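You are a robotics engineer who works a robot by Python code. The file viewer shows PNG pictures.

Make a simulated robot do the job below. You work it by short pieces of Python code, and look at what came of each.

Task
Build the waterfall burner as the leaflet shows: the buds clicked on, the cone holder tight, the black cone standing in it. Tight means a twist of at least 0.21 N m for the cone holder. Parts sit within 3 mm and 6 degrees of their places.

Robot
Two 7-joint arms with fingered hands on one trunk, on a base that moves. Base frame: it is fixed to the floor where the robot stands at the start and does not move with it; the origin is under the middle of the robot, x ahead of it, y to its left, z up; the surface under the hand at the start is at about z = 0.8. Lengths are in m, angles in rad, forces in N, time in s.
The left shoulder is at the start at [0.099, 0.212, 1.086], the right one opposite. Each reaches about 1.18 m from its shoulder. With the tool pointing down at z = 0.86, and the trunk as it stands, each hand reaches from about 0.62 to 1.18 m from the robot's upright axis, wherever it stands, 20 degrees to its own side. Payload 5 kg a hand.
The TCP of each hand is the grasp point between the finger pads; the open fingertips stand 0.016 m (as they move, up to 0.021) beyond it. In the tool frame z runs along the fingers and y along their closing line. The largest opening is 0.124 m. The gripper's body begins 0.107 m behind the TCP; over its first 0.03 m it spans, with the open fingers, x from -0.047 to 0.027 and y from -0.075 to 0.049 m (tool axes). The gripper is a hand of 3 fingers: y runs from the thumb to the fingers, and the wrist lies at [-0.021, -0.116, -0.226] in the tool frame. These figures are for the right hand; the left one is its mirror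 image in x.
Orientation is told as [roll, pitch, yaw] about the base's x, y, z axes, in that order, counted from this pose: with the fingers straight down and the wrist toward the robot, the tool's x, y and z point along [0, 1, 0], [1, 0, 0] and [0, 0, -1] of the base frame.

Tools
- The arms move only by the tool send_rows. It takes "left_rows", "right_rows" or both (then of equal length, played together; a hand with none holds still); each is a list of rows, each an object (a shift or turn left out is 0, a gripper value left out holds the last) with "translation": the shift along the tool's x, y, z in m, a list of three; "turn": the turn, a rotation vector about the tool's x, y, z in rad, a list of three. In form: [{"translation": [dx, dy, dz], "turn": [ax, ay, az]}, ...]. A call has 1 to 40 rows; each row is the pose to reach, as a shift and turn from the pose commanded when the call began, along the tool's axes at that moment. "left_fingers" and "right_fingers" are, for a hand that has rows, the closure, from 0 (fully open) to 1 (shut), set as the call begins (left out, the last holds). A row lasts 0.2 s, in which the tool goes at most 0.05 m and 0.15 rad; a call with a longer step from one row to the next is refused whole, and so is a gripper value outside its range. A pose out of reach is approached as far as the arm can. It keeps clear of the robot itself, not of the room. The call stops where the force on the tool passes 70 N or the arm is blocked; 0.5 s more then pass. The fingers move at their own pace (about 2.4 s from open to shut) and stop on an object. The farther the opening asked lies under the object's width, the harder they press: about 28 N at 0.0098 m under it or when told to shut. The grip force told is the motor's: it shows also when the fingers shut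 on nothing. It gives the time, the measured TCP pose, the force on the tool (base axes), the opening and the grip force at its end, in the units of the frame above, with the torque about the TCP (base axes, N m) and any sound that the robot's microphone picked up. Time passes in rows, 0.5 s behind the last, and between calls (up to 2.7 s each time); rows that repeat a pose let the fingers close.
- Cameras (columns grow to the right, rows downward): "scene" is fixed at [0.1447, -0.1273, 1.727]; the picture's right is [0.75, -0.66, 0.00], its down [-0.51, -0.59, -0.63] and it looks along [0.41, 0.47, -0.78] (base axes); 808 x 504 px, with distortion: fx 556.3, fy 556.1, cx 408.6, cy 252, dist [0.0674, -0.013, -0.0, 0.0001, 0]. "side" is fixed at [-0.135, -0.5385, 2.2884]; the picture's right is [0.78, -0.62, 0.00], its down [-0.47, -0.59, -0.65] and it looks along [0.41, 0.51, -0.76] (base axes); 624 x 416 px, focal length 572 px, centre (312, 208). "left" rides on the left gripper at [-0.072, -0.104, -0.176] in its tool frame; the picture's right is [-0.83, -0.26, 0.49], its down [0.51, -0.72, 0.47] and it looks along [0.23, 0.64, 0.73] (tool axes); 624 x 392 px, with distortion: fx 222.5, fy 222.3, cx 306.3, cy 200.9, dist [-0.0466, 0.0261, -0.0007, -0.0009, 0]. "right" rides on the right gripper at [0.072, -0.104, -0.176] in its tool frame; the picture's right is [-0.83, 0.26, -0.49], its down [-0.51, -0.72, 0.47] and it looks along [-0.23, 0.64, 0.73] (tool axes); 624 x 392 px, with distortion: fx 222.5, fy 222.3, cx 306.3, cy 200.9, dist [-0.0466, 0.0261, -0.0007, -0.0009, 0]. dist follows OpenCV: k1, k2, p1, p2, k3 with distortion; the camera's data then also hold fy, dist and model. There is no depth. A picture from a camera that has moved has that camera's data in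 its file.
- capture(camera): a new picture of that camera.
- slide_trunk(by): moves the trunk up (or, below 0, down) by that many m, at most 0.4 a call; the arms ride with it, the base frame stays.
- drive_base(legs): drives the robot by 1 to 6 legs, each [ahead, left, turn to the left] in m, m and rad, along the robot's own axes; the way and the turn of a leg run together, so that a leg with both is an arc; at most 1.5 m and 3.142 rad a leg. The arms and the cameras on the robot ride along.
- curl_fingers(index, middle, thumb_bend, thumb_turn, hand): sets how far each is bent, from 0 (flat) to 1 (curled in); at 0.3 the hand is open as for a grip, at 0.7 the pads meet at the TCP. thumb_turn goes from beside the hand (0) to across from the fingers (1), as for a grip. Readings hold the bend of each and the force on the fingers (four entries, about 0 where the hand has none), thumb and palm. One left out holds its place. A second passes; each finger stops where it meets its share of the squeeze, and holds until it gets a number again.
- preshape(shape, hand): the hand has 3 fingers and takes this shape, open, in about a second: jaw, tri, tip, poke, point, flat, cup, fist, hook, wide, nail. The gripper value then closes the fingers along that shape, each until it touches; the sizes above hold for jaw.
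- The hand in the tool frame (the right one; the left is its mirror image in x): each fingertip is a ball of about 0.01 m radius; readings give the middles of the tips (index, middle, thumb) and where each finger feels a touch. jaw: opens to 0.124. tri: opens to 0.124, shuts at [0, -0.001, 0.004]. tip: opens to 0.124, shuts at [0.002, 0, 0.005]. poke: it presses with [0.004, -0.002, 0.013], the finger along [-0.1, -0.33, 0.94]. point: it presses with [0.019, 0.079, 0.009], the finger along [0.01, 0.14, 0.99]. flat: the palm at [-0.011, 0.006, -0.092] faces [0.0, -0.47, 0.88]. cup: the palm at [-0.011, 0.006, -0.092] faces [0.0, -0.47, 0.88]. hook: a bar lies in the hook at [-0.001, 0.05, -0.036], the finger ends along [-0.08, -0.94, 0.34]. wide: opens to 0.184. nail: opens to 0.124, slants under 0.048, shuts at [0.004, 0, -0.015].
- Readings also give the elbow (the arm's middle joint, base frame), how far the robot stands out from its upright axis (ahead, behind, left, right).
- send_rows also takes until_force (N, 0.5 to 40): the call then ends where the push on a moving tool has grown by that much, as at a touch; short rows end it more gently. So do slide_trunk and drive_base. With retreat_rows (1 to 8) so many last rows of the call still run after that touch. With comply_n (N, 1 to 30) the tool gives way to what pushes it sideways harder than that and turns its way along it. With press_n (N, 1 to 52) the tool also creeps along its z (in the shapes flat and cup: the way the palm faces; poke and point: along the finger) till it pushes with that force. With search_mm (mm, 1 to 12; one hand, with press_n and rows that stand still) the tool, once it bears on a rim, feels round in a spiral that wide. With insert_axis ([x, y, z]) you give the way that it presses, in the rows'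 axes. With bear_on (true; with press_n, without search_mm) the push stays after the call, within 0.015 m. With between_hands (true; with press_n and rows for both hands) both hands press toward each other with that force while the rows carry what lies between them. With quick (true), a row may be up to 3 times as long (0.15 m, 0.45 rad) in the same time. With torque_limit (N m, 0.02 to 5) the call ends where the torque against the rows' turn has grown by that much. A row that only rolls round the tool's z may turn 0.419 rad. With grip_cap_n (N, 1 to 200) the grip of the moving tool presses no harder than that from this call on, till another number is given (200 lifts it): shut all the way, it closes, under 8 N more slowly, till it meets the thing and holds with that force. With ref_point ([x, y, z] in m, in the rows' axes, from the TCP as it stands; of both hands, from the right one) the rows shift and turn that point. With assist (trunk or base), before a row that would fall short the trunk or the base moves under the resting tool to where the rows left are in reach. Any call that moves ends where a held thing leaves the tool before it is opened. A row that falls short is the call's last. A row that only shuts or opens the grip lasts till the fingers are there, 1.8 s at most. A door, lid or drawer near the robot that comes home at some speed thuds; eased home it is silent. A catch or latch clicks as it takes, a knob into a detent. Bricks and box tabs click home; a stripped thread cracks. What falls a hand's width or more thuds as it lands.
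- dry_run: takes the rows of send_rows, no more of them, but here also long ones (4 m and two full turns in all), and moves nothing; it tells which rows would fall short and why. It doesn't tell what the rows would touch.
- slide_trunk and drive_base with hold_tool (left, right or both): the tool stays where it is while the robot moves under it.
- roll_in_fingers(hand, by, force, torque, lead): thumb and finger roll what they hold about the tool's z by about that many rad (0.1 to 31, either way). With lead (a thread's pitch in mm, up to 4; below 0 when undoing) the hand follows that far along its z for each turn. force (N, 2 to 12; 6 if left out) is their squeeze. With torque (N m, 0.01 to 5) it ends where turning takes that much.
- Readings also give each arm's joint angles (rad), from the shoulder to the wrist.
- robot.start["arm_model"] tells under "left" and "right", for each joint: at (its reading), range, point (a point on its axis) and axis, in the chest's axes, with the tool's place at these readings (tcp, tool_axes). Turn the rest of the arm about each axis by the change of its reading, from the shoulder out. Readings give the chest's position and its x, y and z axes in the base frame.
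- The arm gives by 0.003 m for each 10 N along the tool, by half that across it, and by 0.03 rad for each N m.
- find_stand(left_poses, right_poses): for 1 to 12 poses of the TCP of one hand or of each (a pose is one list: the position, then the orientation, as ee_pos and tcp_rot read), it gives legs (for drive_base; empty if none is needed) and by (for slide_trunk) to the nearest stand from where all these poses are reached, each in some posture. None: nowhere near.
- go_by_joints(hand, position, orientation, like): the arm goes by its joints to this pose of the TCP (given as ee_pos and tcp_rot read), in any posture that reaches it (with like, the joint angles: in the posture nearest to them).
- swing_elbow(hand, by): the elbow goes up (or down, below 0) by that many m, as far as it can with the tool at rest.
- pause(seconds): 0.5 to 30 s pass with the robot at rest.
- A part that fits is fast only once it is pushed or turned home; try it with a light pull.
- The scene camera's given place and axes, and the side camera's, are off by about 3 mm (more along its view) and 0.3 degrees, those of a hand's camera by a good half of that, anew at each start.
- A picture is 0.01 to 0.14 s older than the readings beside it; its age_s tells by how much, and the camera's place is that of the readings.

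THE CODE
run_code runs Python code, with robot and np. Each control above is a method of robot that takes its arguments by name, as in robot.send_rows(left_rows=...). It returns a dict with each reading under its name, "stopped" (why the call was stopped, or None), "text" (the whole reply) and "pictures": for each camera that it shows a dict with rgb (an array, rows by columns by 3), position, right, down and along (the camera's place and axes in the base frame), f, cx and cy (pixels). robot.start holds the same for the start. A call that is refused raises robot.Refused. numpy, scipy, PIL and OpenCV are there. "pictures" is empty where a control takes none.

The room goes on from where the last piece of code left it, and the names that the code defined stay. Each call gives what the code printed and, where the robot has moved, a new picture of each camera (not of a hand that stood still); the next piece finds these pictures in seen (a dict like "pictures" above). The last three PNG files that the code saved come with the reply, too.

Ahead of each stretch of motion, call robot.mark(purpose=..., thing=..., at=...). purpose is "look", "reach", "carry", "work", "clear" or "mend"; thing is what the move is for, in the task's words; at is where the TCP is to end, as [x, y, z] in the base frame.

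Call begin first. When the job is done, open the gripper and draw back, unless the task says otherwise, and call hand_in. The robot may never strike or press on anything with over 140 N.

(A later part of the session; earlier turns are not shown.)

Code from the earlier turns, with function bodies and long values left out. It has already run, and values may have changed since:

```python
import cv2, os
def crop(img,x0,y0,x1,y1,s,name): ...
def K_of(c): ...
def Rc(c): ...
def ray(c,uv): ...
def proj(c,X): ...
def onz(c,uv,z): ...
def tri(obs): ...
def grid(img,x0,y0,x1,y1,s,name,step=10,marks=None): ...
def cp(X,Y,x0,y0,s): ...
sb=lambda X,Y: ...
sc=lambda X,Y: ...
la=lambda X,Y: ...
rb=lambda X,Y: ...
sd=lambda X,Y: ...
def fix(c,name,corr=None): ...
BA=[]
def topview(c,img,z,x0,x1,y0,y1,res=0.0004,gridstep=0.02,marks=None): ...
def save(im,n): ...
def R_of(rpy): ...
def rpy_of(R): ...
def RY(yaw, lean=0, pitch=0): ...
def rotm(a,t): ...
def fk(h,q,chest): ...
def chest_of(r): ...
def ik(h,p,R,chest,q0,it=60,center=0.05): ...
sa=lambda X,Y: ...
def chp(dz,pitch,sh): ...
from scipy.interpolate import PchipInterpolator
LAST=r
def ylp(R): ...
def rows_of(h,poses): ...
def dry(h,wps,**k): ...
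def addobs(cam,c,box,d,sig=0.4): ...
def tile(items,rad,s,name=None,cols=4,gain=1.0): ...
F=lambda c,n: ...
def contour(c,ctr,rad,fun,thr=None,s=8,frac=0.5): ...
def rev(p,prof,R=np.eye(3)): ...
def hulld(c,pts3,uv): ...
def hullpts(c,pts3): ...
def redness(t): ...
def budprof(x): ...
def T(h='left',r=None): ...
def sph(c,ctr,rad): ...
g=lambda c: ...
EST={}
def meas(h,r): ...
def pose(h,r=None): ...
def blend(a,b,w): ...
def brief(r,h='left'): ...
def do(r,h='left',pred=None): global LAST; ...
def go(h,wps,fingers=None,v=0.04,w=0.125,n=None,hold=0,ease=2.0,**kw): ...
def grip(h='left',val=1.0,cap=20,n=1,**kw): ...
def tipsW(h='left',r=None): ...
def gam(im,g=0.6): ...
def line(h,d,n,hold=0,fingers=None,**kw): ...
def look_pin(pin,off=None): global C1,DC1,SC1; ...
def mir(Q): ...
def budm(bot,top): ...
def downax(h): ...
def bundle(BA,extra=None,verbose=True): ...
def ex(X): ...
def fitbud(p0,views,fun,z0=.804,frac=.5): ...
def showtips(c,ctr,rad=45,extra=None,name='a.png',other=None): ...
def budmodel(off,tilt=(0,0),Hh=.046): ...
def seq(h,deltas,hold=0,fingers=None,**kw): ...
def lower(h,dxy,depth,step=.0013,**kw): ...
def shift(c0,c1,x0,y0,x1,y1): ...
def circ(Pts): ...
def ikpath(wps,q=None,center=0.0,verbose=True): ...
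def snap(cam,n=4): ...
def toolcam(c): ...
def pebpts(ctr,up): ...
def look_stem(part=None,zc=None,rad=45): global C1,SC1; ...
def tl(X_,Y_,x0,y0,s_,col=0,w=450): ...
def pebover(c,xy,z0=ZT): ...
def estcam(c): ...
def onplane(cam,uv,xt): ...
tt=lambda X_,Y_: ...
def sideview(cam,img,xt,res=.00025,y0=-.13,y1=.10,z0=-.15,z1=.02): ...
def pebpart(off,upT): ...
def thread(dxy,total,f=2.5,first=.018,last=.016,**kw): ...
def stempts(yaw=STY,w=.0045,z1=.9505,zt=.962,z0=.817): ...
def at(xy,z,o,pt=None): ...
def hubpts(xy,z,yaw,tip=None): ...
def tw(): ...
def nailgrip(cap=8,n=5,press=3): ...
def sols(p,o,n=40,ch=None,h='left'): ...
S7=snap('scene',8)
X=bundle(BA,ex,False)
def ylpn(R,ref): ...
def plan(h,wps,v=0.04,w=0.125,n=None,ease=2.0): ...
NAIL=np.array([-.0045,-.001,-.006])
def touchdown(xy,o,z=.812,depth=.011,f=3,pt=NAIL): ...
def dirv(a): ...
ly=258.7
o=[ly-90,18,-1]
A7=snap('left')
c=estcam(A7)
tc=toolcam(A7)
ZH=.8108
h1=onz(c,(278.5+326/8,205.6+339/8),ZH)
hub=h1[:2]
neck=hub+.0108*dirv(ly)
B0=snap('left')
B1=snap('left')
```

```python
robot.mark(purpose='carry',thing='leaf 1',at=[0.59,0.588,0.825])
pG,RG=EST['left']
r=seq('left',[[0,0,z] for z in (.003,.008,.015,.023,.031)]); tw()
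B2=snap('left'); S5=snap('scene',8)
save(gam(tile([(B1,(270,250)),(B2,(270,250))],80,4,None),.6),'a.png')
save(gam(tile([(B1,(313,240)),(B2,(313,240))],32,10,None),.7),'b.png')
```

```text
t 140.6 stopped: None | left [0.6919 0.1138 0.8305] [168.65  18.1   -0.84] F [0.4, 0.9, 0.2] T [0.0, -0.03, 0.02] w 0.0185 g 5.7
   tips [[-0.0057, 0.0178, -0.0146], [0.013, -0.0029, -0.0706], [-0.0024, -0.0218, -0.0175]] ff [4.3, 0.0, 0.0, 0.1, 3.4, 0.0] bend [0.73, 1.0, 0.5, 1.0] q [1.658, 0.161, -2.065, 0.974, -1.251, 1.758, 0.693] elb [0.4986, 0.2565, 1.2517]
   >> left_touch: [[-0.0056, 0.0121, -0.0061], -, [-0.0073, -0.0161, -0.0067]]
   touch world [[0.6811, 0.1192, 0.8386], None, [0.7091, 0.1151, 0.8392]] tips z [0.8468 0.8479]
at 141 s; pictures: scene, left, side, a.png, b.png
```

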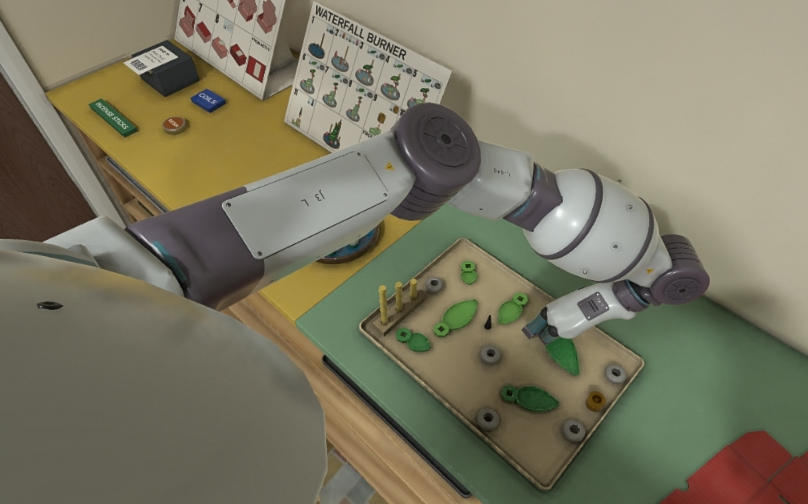

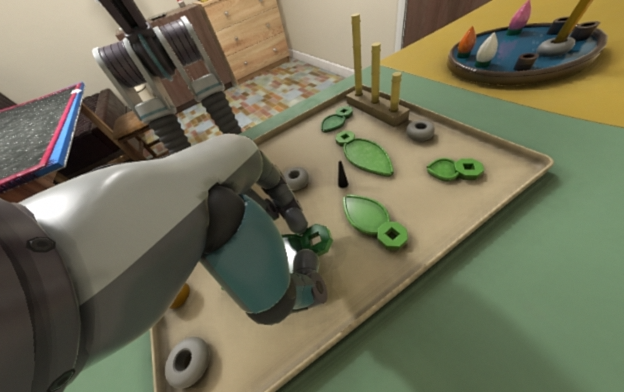

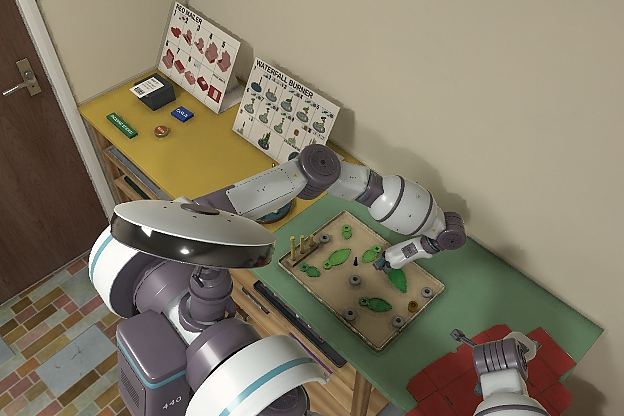

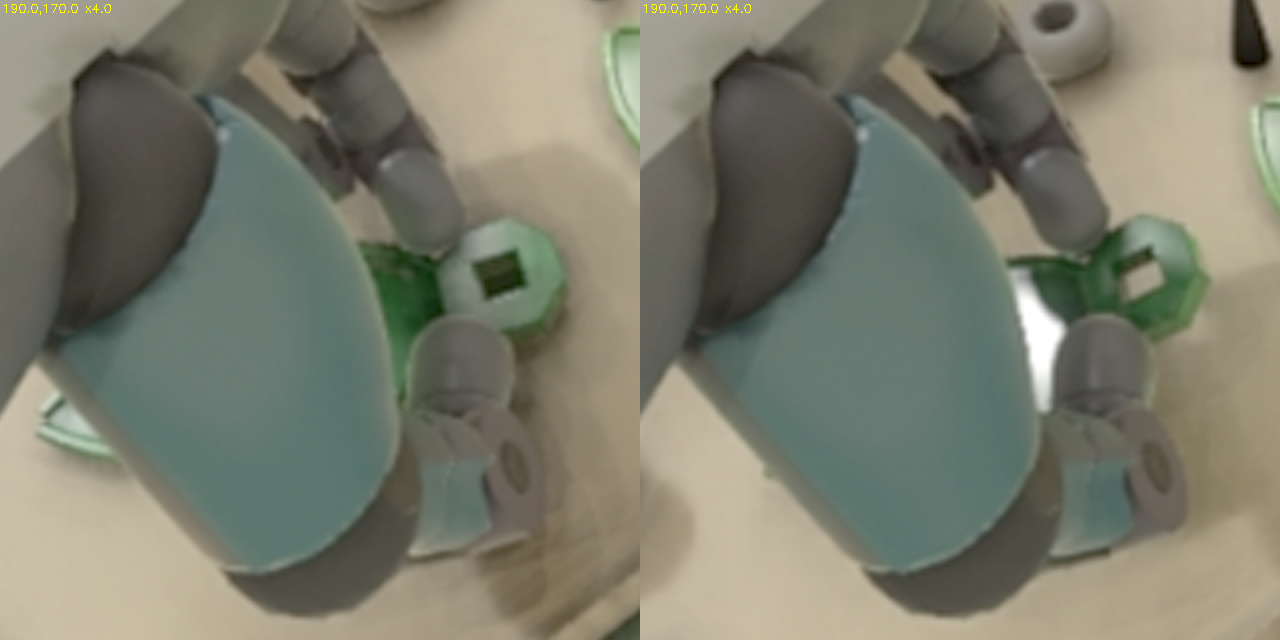

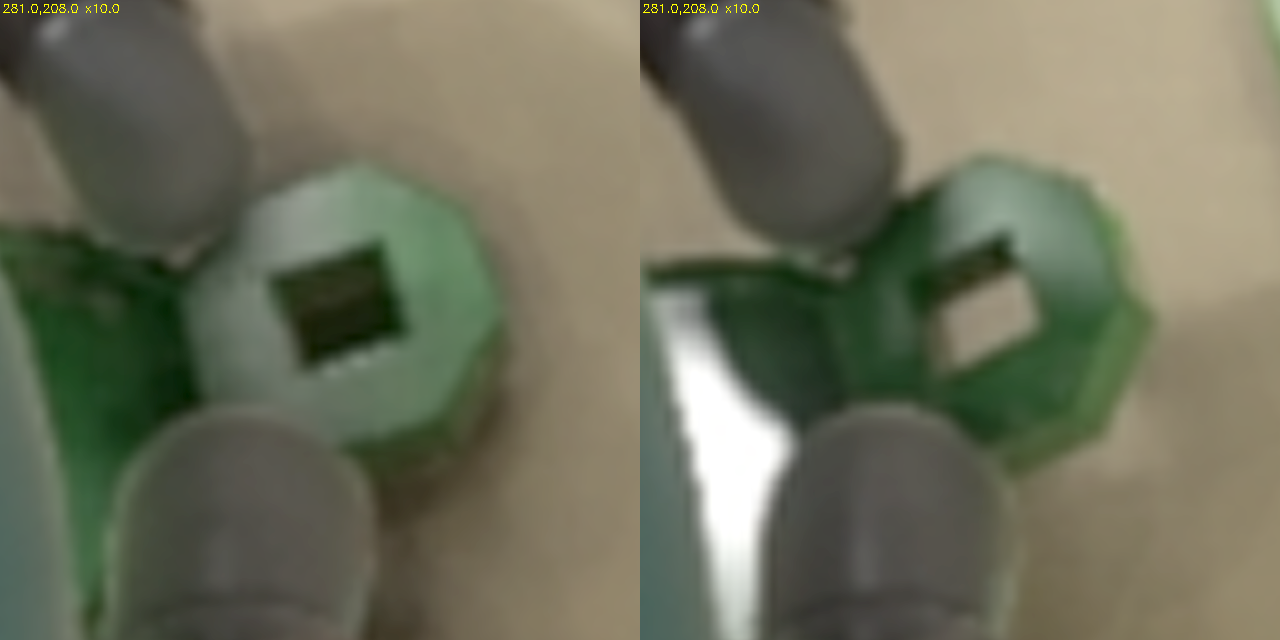

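```python
s=F(S5,'scene'); c=estcam(B2)
save(gam(tile([(s,np.r_[hub+[-.015,-.08],.815],None,30),(F(S7,'scene'),np.r_[hub+[-.015,-.08],.815],None,30)],30,10,None),.8),'a.png')
h=onz(c,(281+(975-640)/10,208+305/10),ZH+.031+.003); print('hub',h)
for z in (.807,.812,.82,.83): 
    t=onz(c,(190+(765-640)/4,170+470/4),z); print(z,t,np.linalg.norm(t-h))
print('before',onz(estcam(B1),(190+40/4,170+422/4),.808))
```

```text
hub [0.6992 0.1233 0.8448]
0.807 [0.6739 0.0186 0.807 ] 0.11419936030733051
0.812 [0.677  0.0207 0.812 ] 0.11001017726406931
0.82 [0.6818 0.0241 0.82  ] 0.10373129225366232
0.83 [0.6878 0.0284 0.83  ] 0.09675137594869632
before [0.6711 0.015  0.808 ]
at 141 s; pictures: a.png
```

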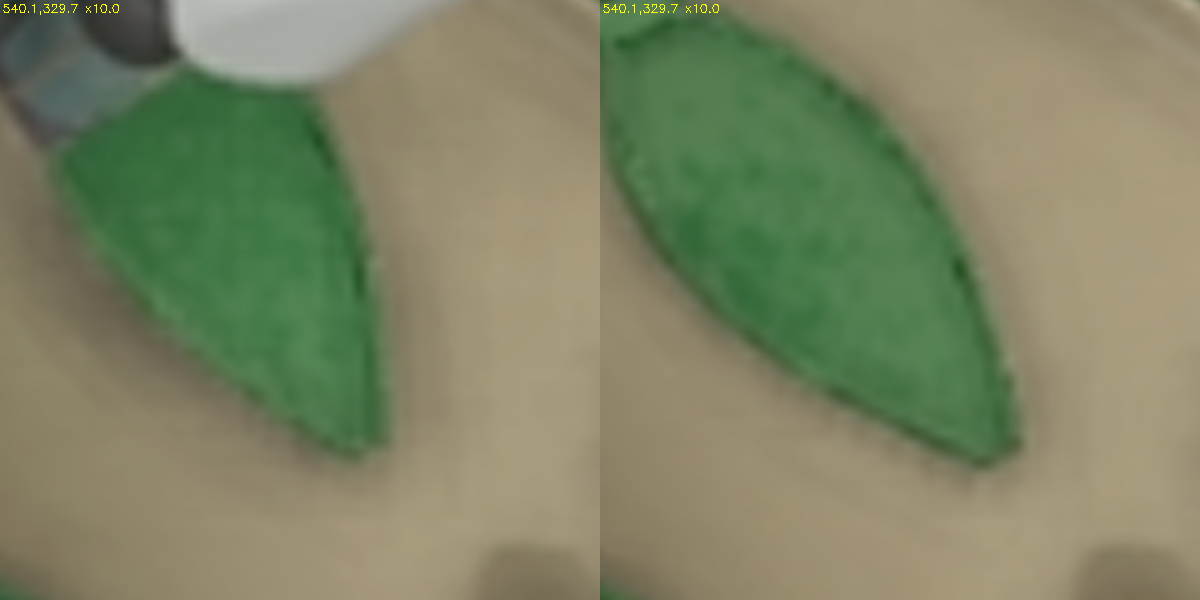

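```python
robot.mark(purpose='mend',thing='leaf 1',at=pG.round(4).tolist())
r=seq('left',[[0,0,-z] for z in (.005,.010,.015,.020,.024,.026,.028,.030,.032,.034)],until_force=3); tw()
r=nailgrip(30,n=6)
B1=snap('left')
r=seq('left',[[0,0,z] for z in (.002,.005,.009,.014,.019)],fingers=1.0,grip_cap_n=30); tw()
B2=snap('left')
save(gam(tile([(B1,(270,250)),(B2,(270,250))],80,4,None),.6),'a.png')
save(gam(tile([(B1,(313,240)),(B2,(313,240))],32,10,None),.7),'b.png')
```

```text
t 143.0 stopped: stopped in row 9 (left hand): the force on the tool changed by as much as was asked; the commanded pose now lies on the row's line, as far along as the tool got | left [0.6927 0.1139 0.8006] [168.63  17.99  -0.9 ] F [-0.9, -0.7, 0.2] T [-0.02, -0.02, -0.02] w 0.0176 g 6.2
   tips [[-0.0049, 0.0183, -0.0138], [0.013, -0.0029, -0.0706], [-0.0035, -0.0224, -0.0161]] ff [7.1, 0.1, 0.1, 0.0, 7.1, 0.0] bend [0.73, 1.0, 0.5, 1.0] q [1.616, 0.134, -2.072, 0.908, -1.269, 1.74, 0.663] elb [0.4947, 0.2446, 1.2307]
   >> left_touch: [[-0.0058, 0.0124, -0.0063], -, [-0.006, -0.0163, -0.0074]]
   >> stopped in row 9 (left hand): the force on the tool changed by as much as was asked; the commanded pose now lies on the row's line, as far along as the tool got
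   touch world [[0.6813, 0.1198, 0.8086], None, [0.7095, 0.1141, 0.8092]] tips z [0.8155 0.8167]
t 144.4 stopped: None | left [0.6924 0.1137 0.8006] [168.66  18.16  -0.78] F [0.5, 1.4, 3.8] T [-0.04, -0.07, 0.02] w 0.0161 g 28.1
   tips [[-0.0073, 0.0177, -0.0131], [0.0134, -0.0034, -0.0713], [-0.0035, -0.0224, -0.0161]] ff [25.0, 0.0, 0.0, 0.0, 24.6, 0.0] bend [0.73, 1.0, 0.5, 1.0] q [1.614, 0.134, -2.07, 0.908, -1.269, 1.74, 0.665] elb [0.4947, 0.2446, 1.2307]
   >> left_mean force: [0.48, -0.09, 2.94]
   >> left_touch: [[-0.0091, 0.0122, -0.0055], -, [-0.0077, -0.0158, -0.0055]]
   touch world [[0.6819, 0.1228, 0.8088], None, [0.7091, 0.1161, 0.808]] tips z [0.8156 0.8167]
t 145.9 stopped: None | left [0.6917 0.1138 0.8186] [168.63  18.16  -0.9 ] F [0.4, 0.4, -0.8] T [0.02, -0.01, 0.01] w 0.0151 g 11.9
   tips [[-0.0053, 0.0172, -0.0139], [0.0134, -0.0034, -0.0713], [-0.0035, -0.0224, -0.0161]] ff [12.3, 0.0, 0.0, 0.1, 11.2, 0.1] bend [0.73, 1.0, 0.5, 1.0] q [1.641, 0.152, -2.063, 0.949, -1.262, 1.752, 0.684] elb [0.5004, 0.2547, 1.2392]
   >> left_touch: [[-0.0065, 0.0112, -0.0051], -, [-0.0069, -0.0162, -0.0064]]
   touch world [[0.682, 0.1204, 0.8261], None, [0.7089, 0.1151, 0.8271]] tips z [0.8342 0.8352]
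at 146 s; pictures: scene, left, side, a.png, b.png
```

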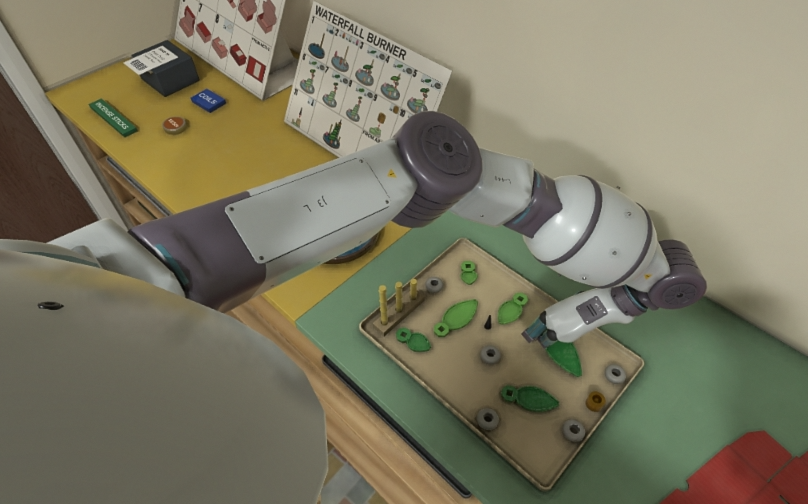

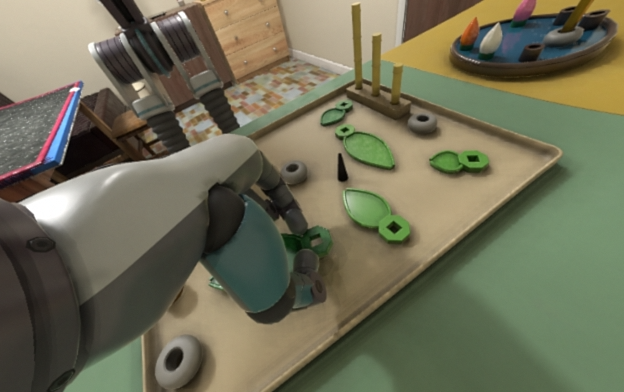

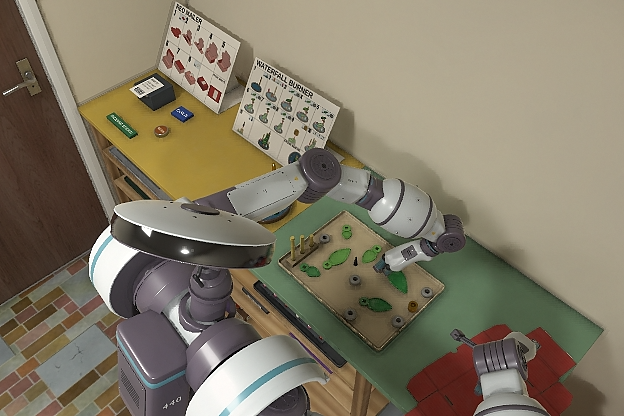

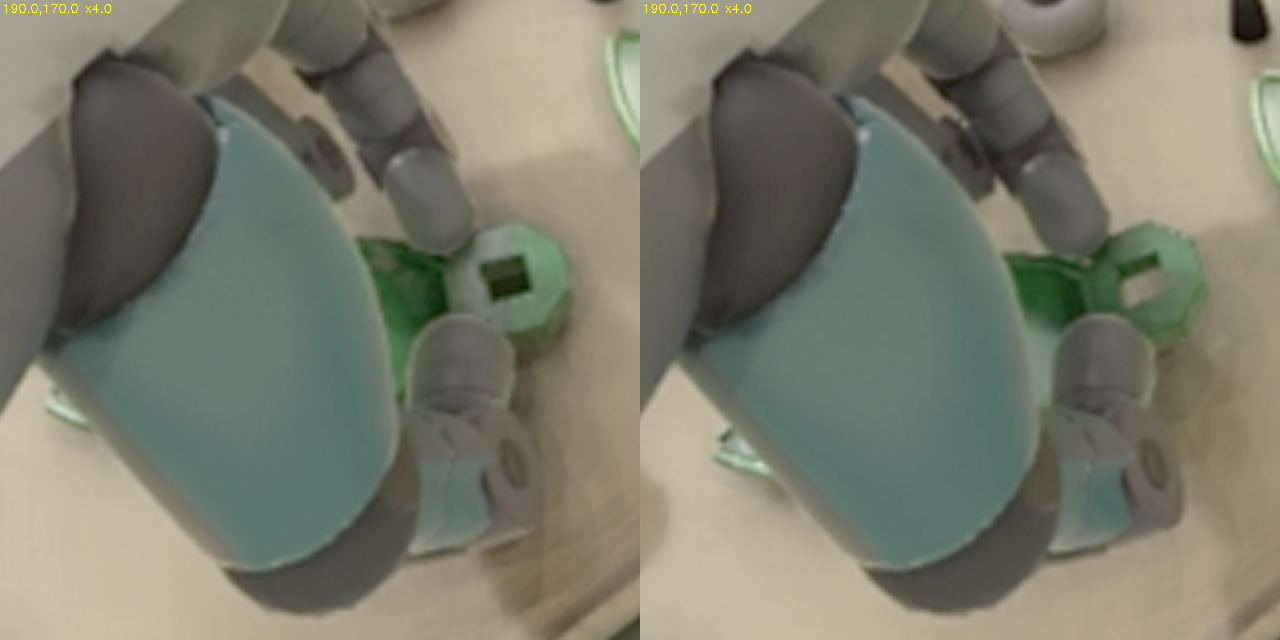

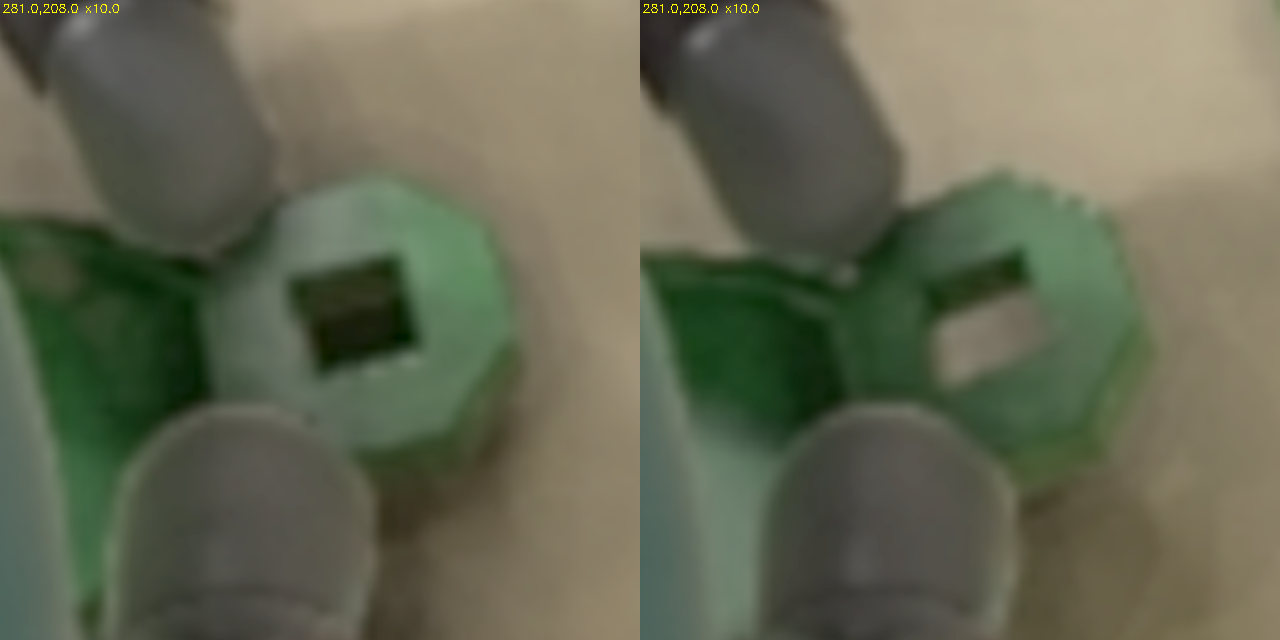

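```python
S5=snap('scene',8); s=F(S5,'scene'); c=estcam(B2)
ctr=np.r_[hub+[-.023,-.11],.81]
save(gam(tile([(s,ctr,None,14),(F(S7,'scene'),ctr,None,14),(c,ctr,None,18),(estcam(B1),ctr,None,18)],14,20,None,cols=2),.8),'a.png')
print(proj(s,ctr),proj(c,ctr),proj(estcam(B1),ctr))
```

```text
[580.1765 375.3813] [211.2854 284.5918] [200.2917 277.6422]
at 146 s; pictures: a.png
```

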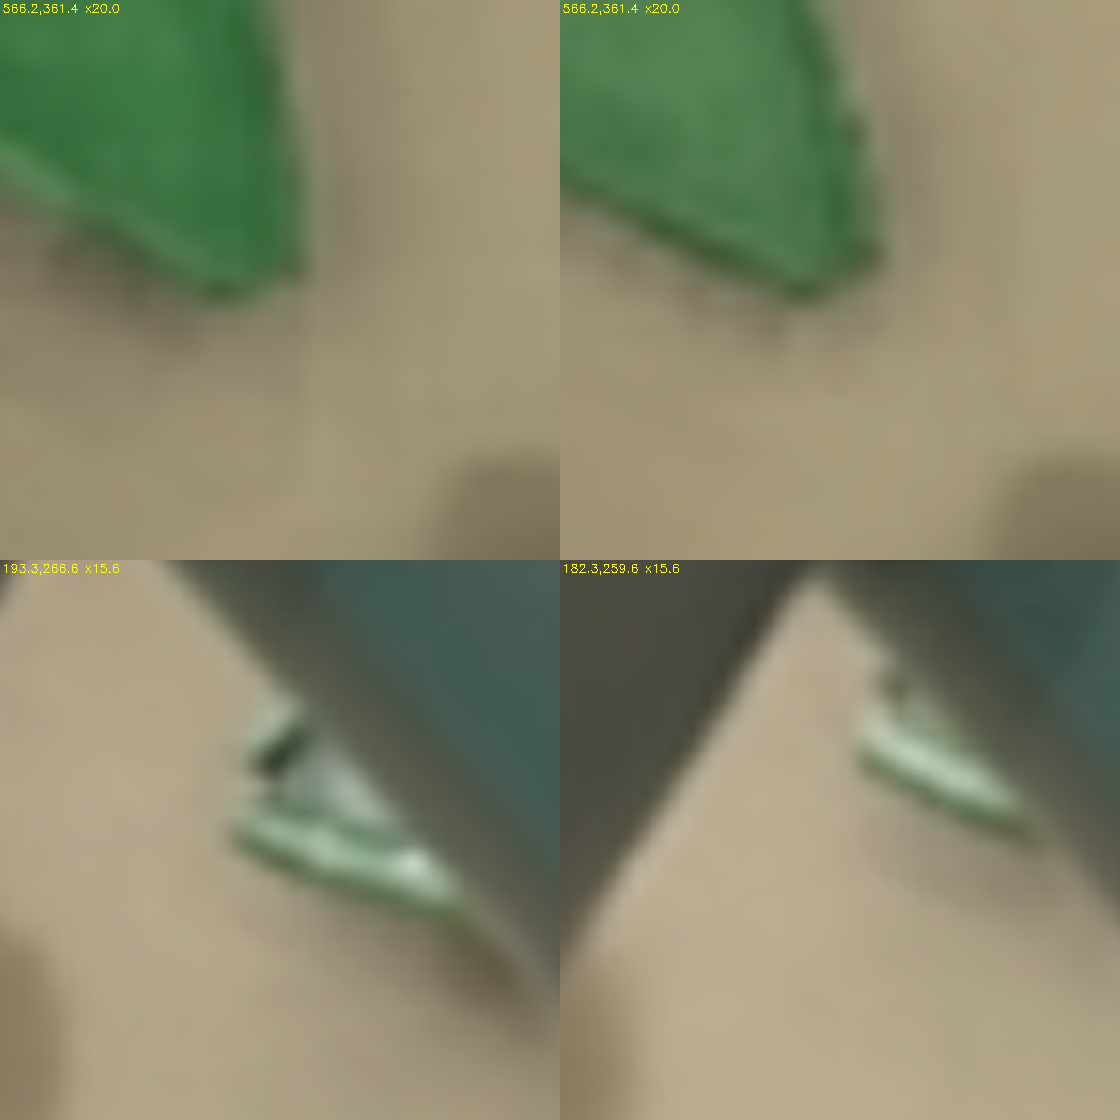

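```python
r=seq('left',[[0,0,-z] for z in (.005,.010,.013,.015,.017,.019,.021)],until_force=3); tw()
r=grip(val=0.715,cap=None,n=1)
A7=snap('left'); c=estcam(A7)
save(gam(tile([(c,np.r_[hub,.812],hubpts(hub,ZH,ly,.111),40),(c,np.r_[hub+.05*dirv(ly),.812],hubpts(hub,ZH,ly,.111),80)],40,8,None),.7),'a.png')
```

```text
t 147.9 stopped: stopped in row 7 (left hand): the force on the tool changed by as much as was asked; the commanded pose now lies on the row's line, as far along as the tool got | left [0.6939 0.1138 0.8027] [168.67  17.99  -0.78] F [-0.2, 0.4, 0.4] T [-0.05, -0.04, 0.01] w 0.0155 g 17.0
   tips [[-0.0053, 0.0172, -0.0139], [0.0134, -0.0034, -0.0713], [-0.0035, -0.0224, -0.0161]] ff [15.0, 0.1, 0.0, 0.1, 15.7, 0.1] bend [0.73, 1.0, 0.5, 1.0] q [1.614, 0.136, -2.066, 0.909, -1.272, 1.742, 0.665] elb [0.4944, 0.2472, 1.2295]
   >> left_touch: [[-0.0072, 0.0118, -0.0046], -, [-0.0066, -0.0165, -0.0069]]
   >> stopped in row 7 (left hand): the force on the tool changed by as much as was asked; the commanded pose now lies on the row's line, as far along as the tool got
   touch world [[0.6834, 0.1214, 0.8095], None, [0.711, 0.1147, 0.8111]] tips z [0.8178 0.8188]
t 149.4 stopped: None | left [0.6937 0.1137 0.8026] [168.67  18.1   -0.96] F [-0.6, -0.5, 0.3] T [0.0, 0.02, 0.02] w 0.036 g 0.0
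   tips [[-0.0045, 0.0283, -0.0145], [0.0131, -0.0035, -0.0572], [-0.0027, -0.0292, -0.0167]] ff [0.0, 0.1, 0.0, 0.0, 0.0, 0.0] bend [0.7, 0.93, 0.5, 1.0] q [1.614, 0.136, -2.066, 0.909, -1.272, 1.744, 0.665] elb [0.4965, 0.2453, 1.2304]
   >> left_mean force: [0.0, -0.09, 0.17]
at 149 s; pictures: scene, left, side, a.png
```

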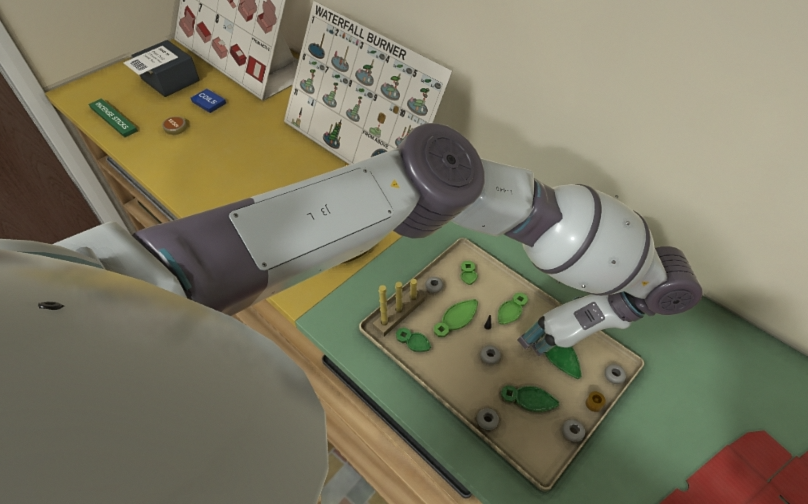

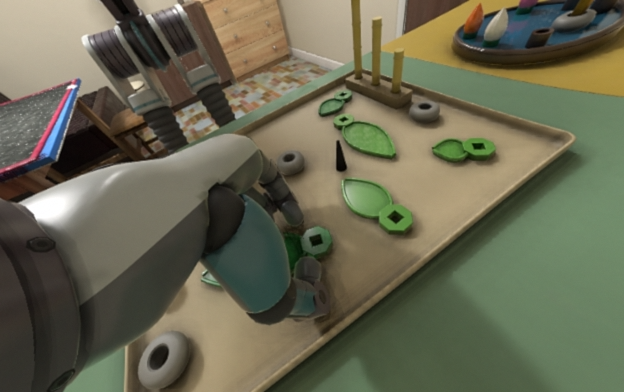

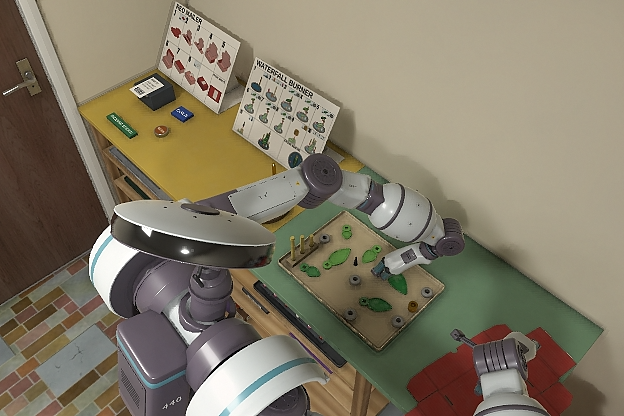

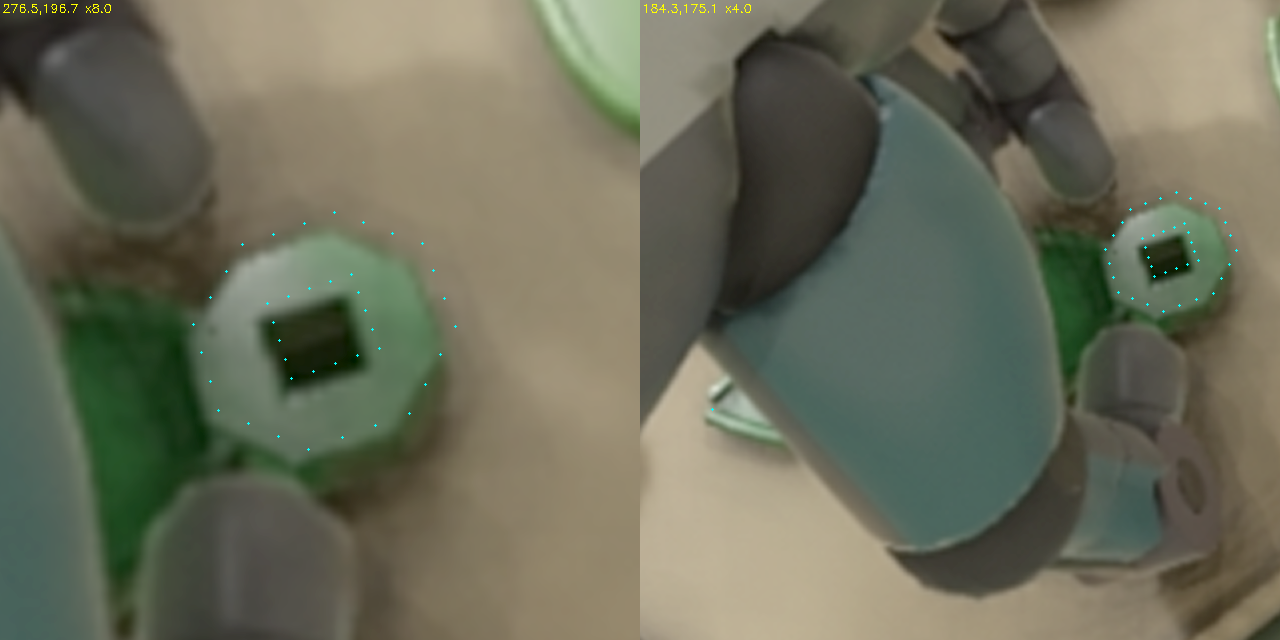

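```python
h1=onz(c,(276.5+314/8,196.7+344/8),ZH); t1=onz(c,(184.3+68/4,175.1+404/4),.8085)
hub=h1[:2]; ly=np.degrees(np.arctan2(*(t1-h1)[[1,0]]))%360; print(hub,ly)
o=[ly-90,0,-1]
ctr=hub-.001*dirv(ly)
r=go('left',[(at(ctr,.8125,o,NAIL),o)],n=4,ease=1)
r=seq('left',[[0,0,-.0017*k] for k in range(1,9)],until_force=3); tw()
B0=snap('left')
r=nailgrip(12,n=6,press=5)
B1=snap('left')
r=seq('left',[[0,0,z] for z in (.002,.005,.009,.014,.019)]); tw()
B2=snap('left')
save(gam(tile([(B1,(270,250)),(B2,(270,250))],80,4,None),.6),'a.png')
save(gam(tile([(B0,(305,240)),(B1,(305,240)),(B2,(305,240))],32,7,None),.7),'b.png')
```

```text
[0.6991 0.1245] 256.1584728465036
t 150.6 stopped: None | left [0.6959 0.1182 0.8062] [166.27  -0.    -0.97] F [-0.4, -0.3, -0.3] T [-0.02, 0.03, 0.0] w 0.036 g 0.1
   tips [[-0.0045, 0.0283, -0.0145], [0.0131, -0.0035, -0.0572], [-0.0027, -0.0292, -0.0167]] ff [0.1, 0.0, 0.0, 0.0, 0.0, 0.1] bend [0.7, 0.93, 0.5, 1.0] q [1.607, 0.262, -1.958, 0.962, -1.199, 1.689, 0.428] elb [0.4898, 0.3039, 1.2324]
t 152.3 stopped: stopped in row 6 (left hand): the force on the tool changed by as much as was asked; the commanded pose now lies on the row's line, as far along as the tool got | left [0.6961 0.1208 0.7994] [166.44   0.11  -1.03] F [-0.7, 0.0, 0.8] T [-0.02, 0.03, -0.01] w 0.036 g 0.0
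   tips [[-0.0047, 0.0269, -0.015], [0.0131, -0.0035, -0.0572], [-0.0027, -0.0292, -0.0167]] ff [0.3, 0.0, 0.0, 0.0, 0.0, 0.0] bend [0.7, 0.93, 0.5, 1.0] q [1.599, 0.257, -1.96, 0.949, -1.204, 1.684, 0.422] elb [0.4894, 0.3006, 1.2248]
   >> stopped in row 6 (left hand): the force on the tool changed by as much as was asked; the commanded pose now lies on the row's line, as far along as the tool got
   touch world [] tips z [0.8149 0.8156]
t 154.9 stopped: None | left [0.6958 0.1207 0.7991] [166.33   0.11  -1.03] F [-0.3, 0.8, 4.1] T [0.03, 0.03, -0.02] w 0.022 g 12.0
   tips [[-0.0048, 0.0194, -0.0151], [0.0121, -0.0034, -0.0717], [-0.0027, -0.0228, -0.0171]] ff [13.4, 0.0, 0.1, 0.0, 11.8, 0.0] bend [0.73, 1.0, 0.5, 1.0] q [1.597, 0.255, -1.96, 0.946, -1.204, 1.686, 0.422] elb [0.4867, 0.3017, 1.226]
   >> left_mean force: [-0.41, 1.0, 5.4]
   >> left_touch: [[-0.0032, 0.0115, -0.0099], -, [-0.0015, -0.0155, -0.0108]]
   touch world [[0.6856, 0.1265, 0.8092], None, [0.7114, 0.1184, 0.8096]] tips z [0.8146 0.8158]
t 156.3 stopped: None | left [0.6959 0.1208 0.8154] [166.44   0.11  -1.03] F [0.0, -0.3, -0.7] T [0.02, -0.04, 0.0] w 0.021 g 11.7
   tips [[-0.0052, 0.0181, -0.0143], [0.0121, -0.0034, -0.0717], [-0.0027, -0.0228, -0.0171]] ff [10.8, 0.0, 0.0, 0.0, 9.3, 0.0] bend [0.72, 1.0, 0.5, 1.0] q [1.62, 0.271, -1.953, 0.981, -1.199, 1.696, 0.44] elb [0.4878, 0.3069, 1.2376]
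   >> left_touch: [[-0.0034, 0.0121, -0.0099], -, [-0.0006, -0.0152, -0.0103]]
   touch world [[0.6851, 0.1269, 0.8255], None, [0.711, 0.1178, 0.8254]] tips z [0.83   0.8321]
at 156 s; pictures: scene, left, side, a.png, b.png
```

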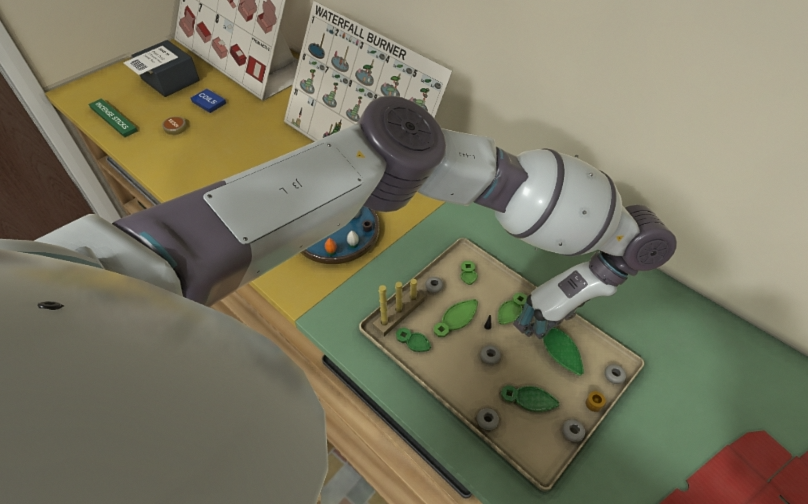

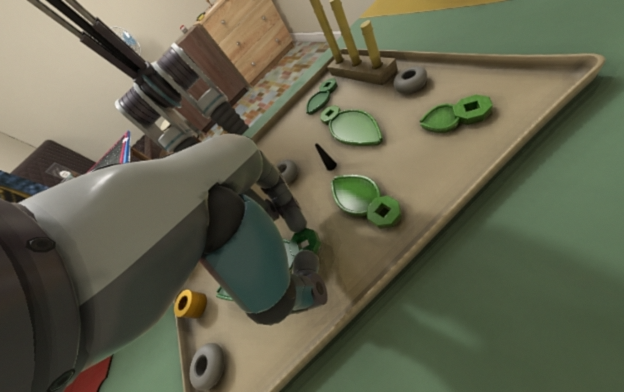

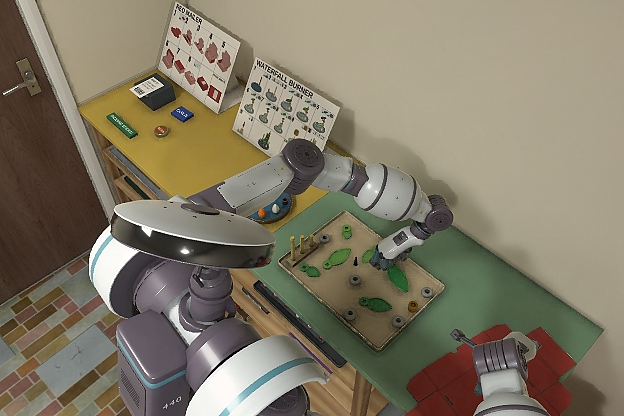

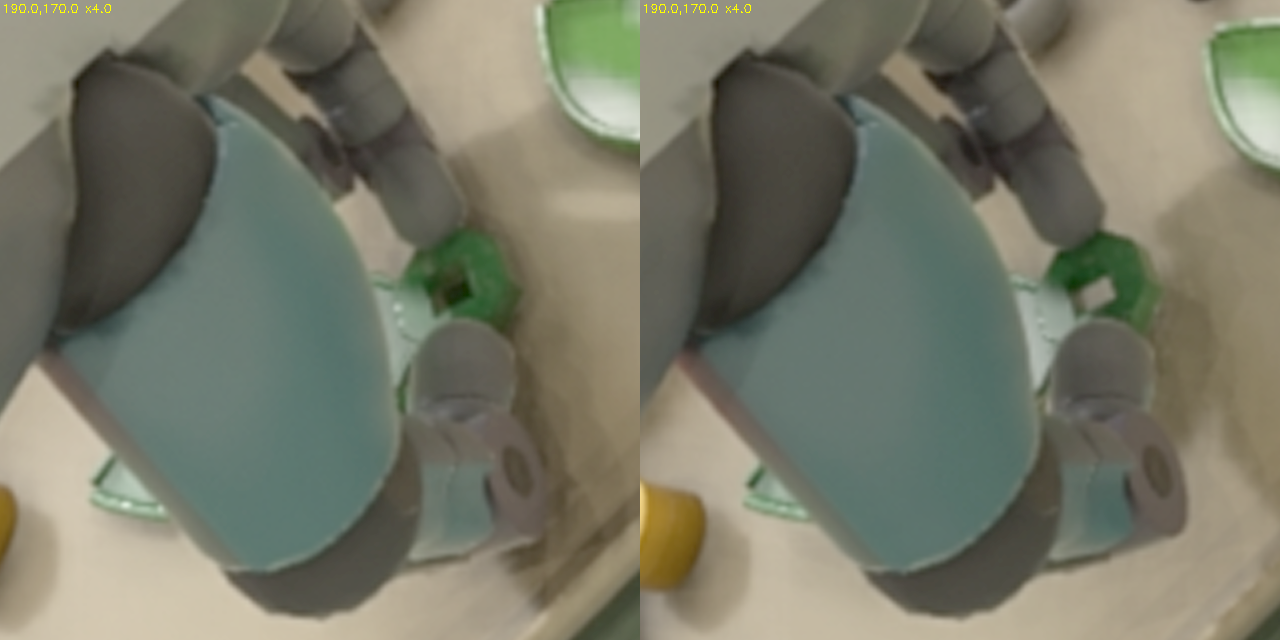

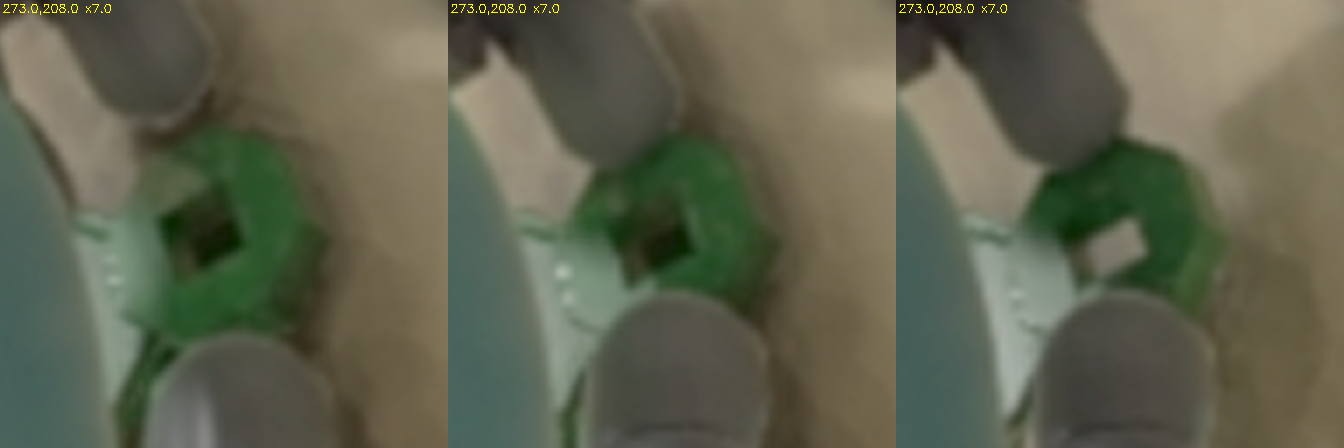

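```python
B3=snap('left'); S5=snap('scene',8); s=F(S5,'scene')
save(gam(tile([(B1,(218,293)),(B2,(218,293)),(B3,(218,293))],14,16,None),.8),'a.png')
save(gam(tile([(s,np.r_[hub+.111*dirv(ly),.82],None,14),(F(S7,'scene'),np.r_[hub+.111*dirv(ly),.82],None,14)],14,16,None),.8),'b.png')
```

```text
at 156 s; pictures: a.png, b.png
```

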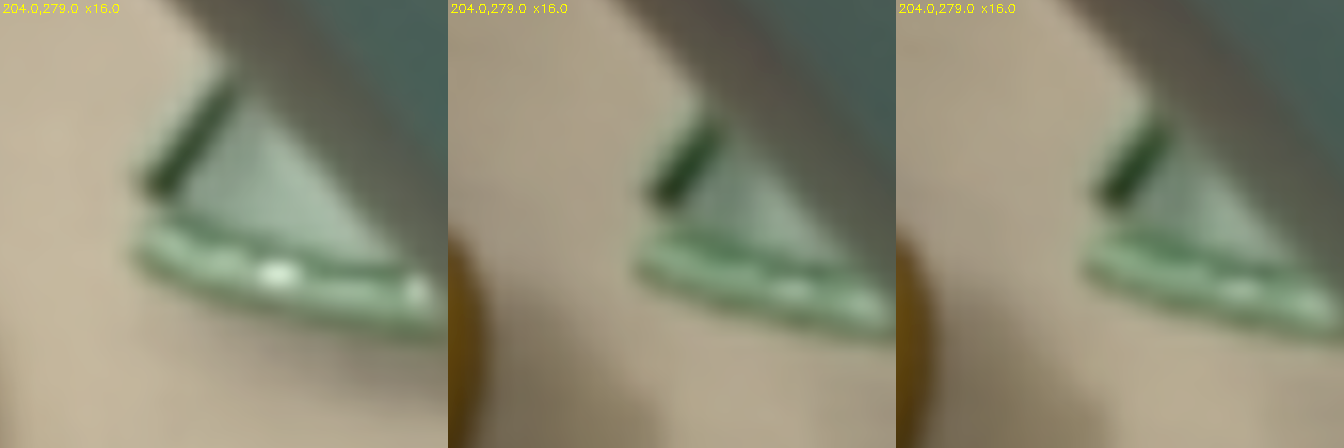

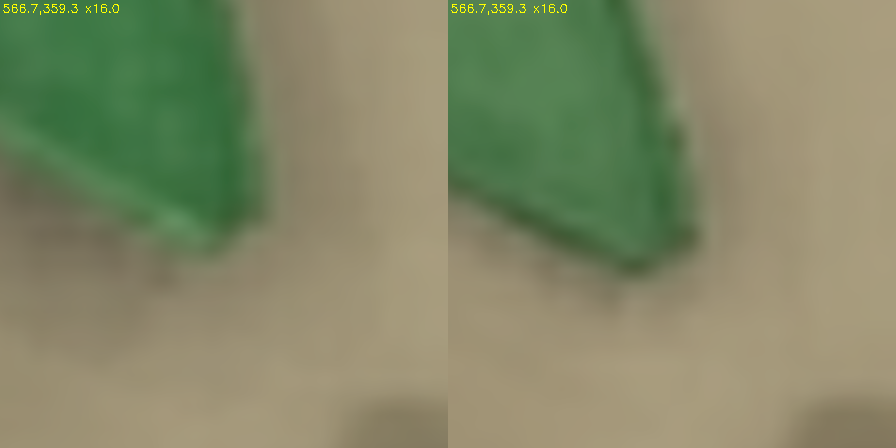

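```python
print(LAST['text'])
C0=snap('left'); S0=snap('scene',8); D0=snap('side',8)
save(gam(cv2.resize(C0['rgb'],None,fx=2,fy=2,interpolation=cv2.INTER_CUBIC),.75),'a.png')
save(gam(cv2.resize(S0['rgb'],None,fx=1.7,fy=1.7,interpolation=cv2.INTER_CUBIC),.75),'b.png')
```

```text
t: 156.3
left_ee_pos: [0.6959, 0.1208, 0.8154]
left_tcp_rot: [-0.002, -0.018, 2.905]
left_force: [0.0, -0.3, -0.7]
left_torque: [0.02, -0.04, 0.0]
left_grip_width: 0.021
left_grasp_force: 11.7
left_shape: nail
left_bend: [0.72, 1.0, 0.5, 1.0]
left_finger forces: [10.8, 0.0, 0.0, 0.0, 9.3, 0.0]
left_fingertips: [[-0.0052, 0.0181, -0.0143], [0.0121, -0.0034, -0.0717], [-0.0027, -0.0228, -0.0171]]
left_touch: [[-0.0034, 0.0121, -0.0099], -, [-0.0006, -0.0152, -0.0103]]
left_joint angles: [1.62, 0.271, -1.953, 0.981, -1.199, 1.696, 0.44]
left_elbow: [0.4878, 0.3069, 1.2376]
right_ee_pos: [0.5591, -0.3596, 1.0614]
right_tcp_rot: [0.0, 0.0, 0.0]
right_force: [0.0, -0.7, -0.5]
right_torque: [-0.01, -0.01, 0.0]
right_grip_width: 0.1236
right_grasp_force: 0.0
right_shape: jaw
right_bend: [0.3, 0.3, 0.3, 0.97]
right_finger forces: [0.0, 0.0, 0.0, 0.0, 0.0, 0.0]
right_fingertips: [[0.0088, 0.0714, 0.0038], [-0.0158, 0.072, 0.0048], [0.001, -0.0717, 0.0022]]
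right_joint angles: [1.412, 1.45, -1.286, 2.285, 0.929, -1.098, 0.976]
right_elbow: [0.119, -0.6843, 1.3196]
left joints allow a turn about the tool's z of: [3.665, -2.269]
trunk travel left (down, up): [-0.529, 0.034]
robot x, y, heading: [0.001, 0.0023, -0.002]
stands out: [0.875, 0.26, 0.402, 0.765]
chest position: [0.0129, -0.0003, 1.3509]
chest axes: [[0.9681, 0.0, -0.2504], [0.0, 1.0, 0.0], [0.2504, 0.0, 0.9681]]
at 156 s; pictures: a.png, b.png
```

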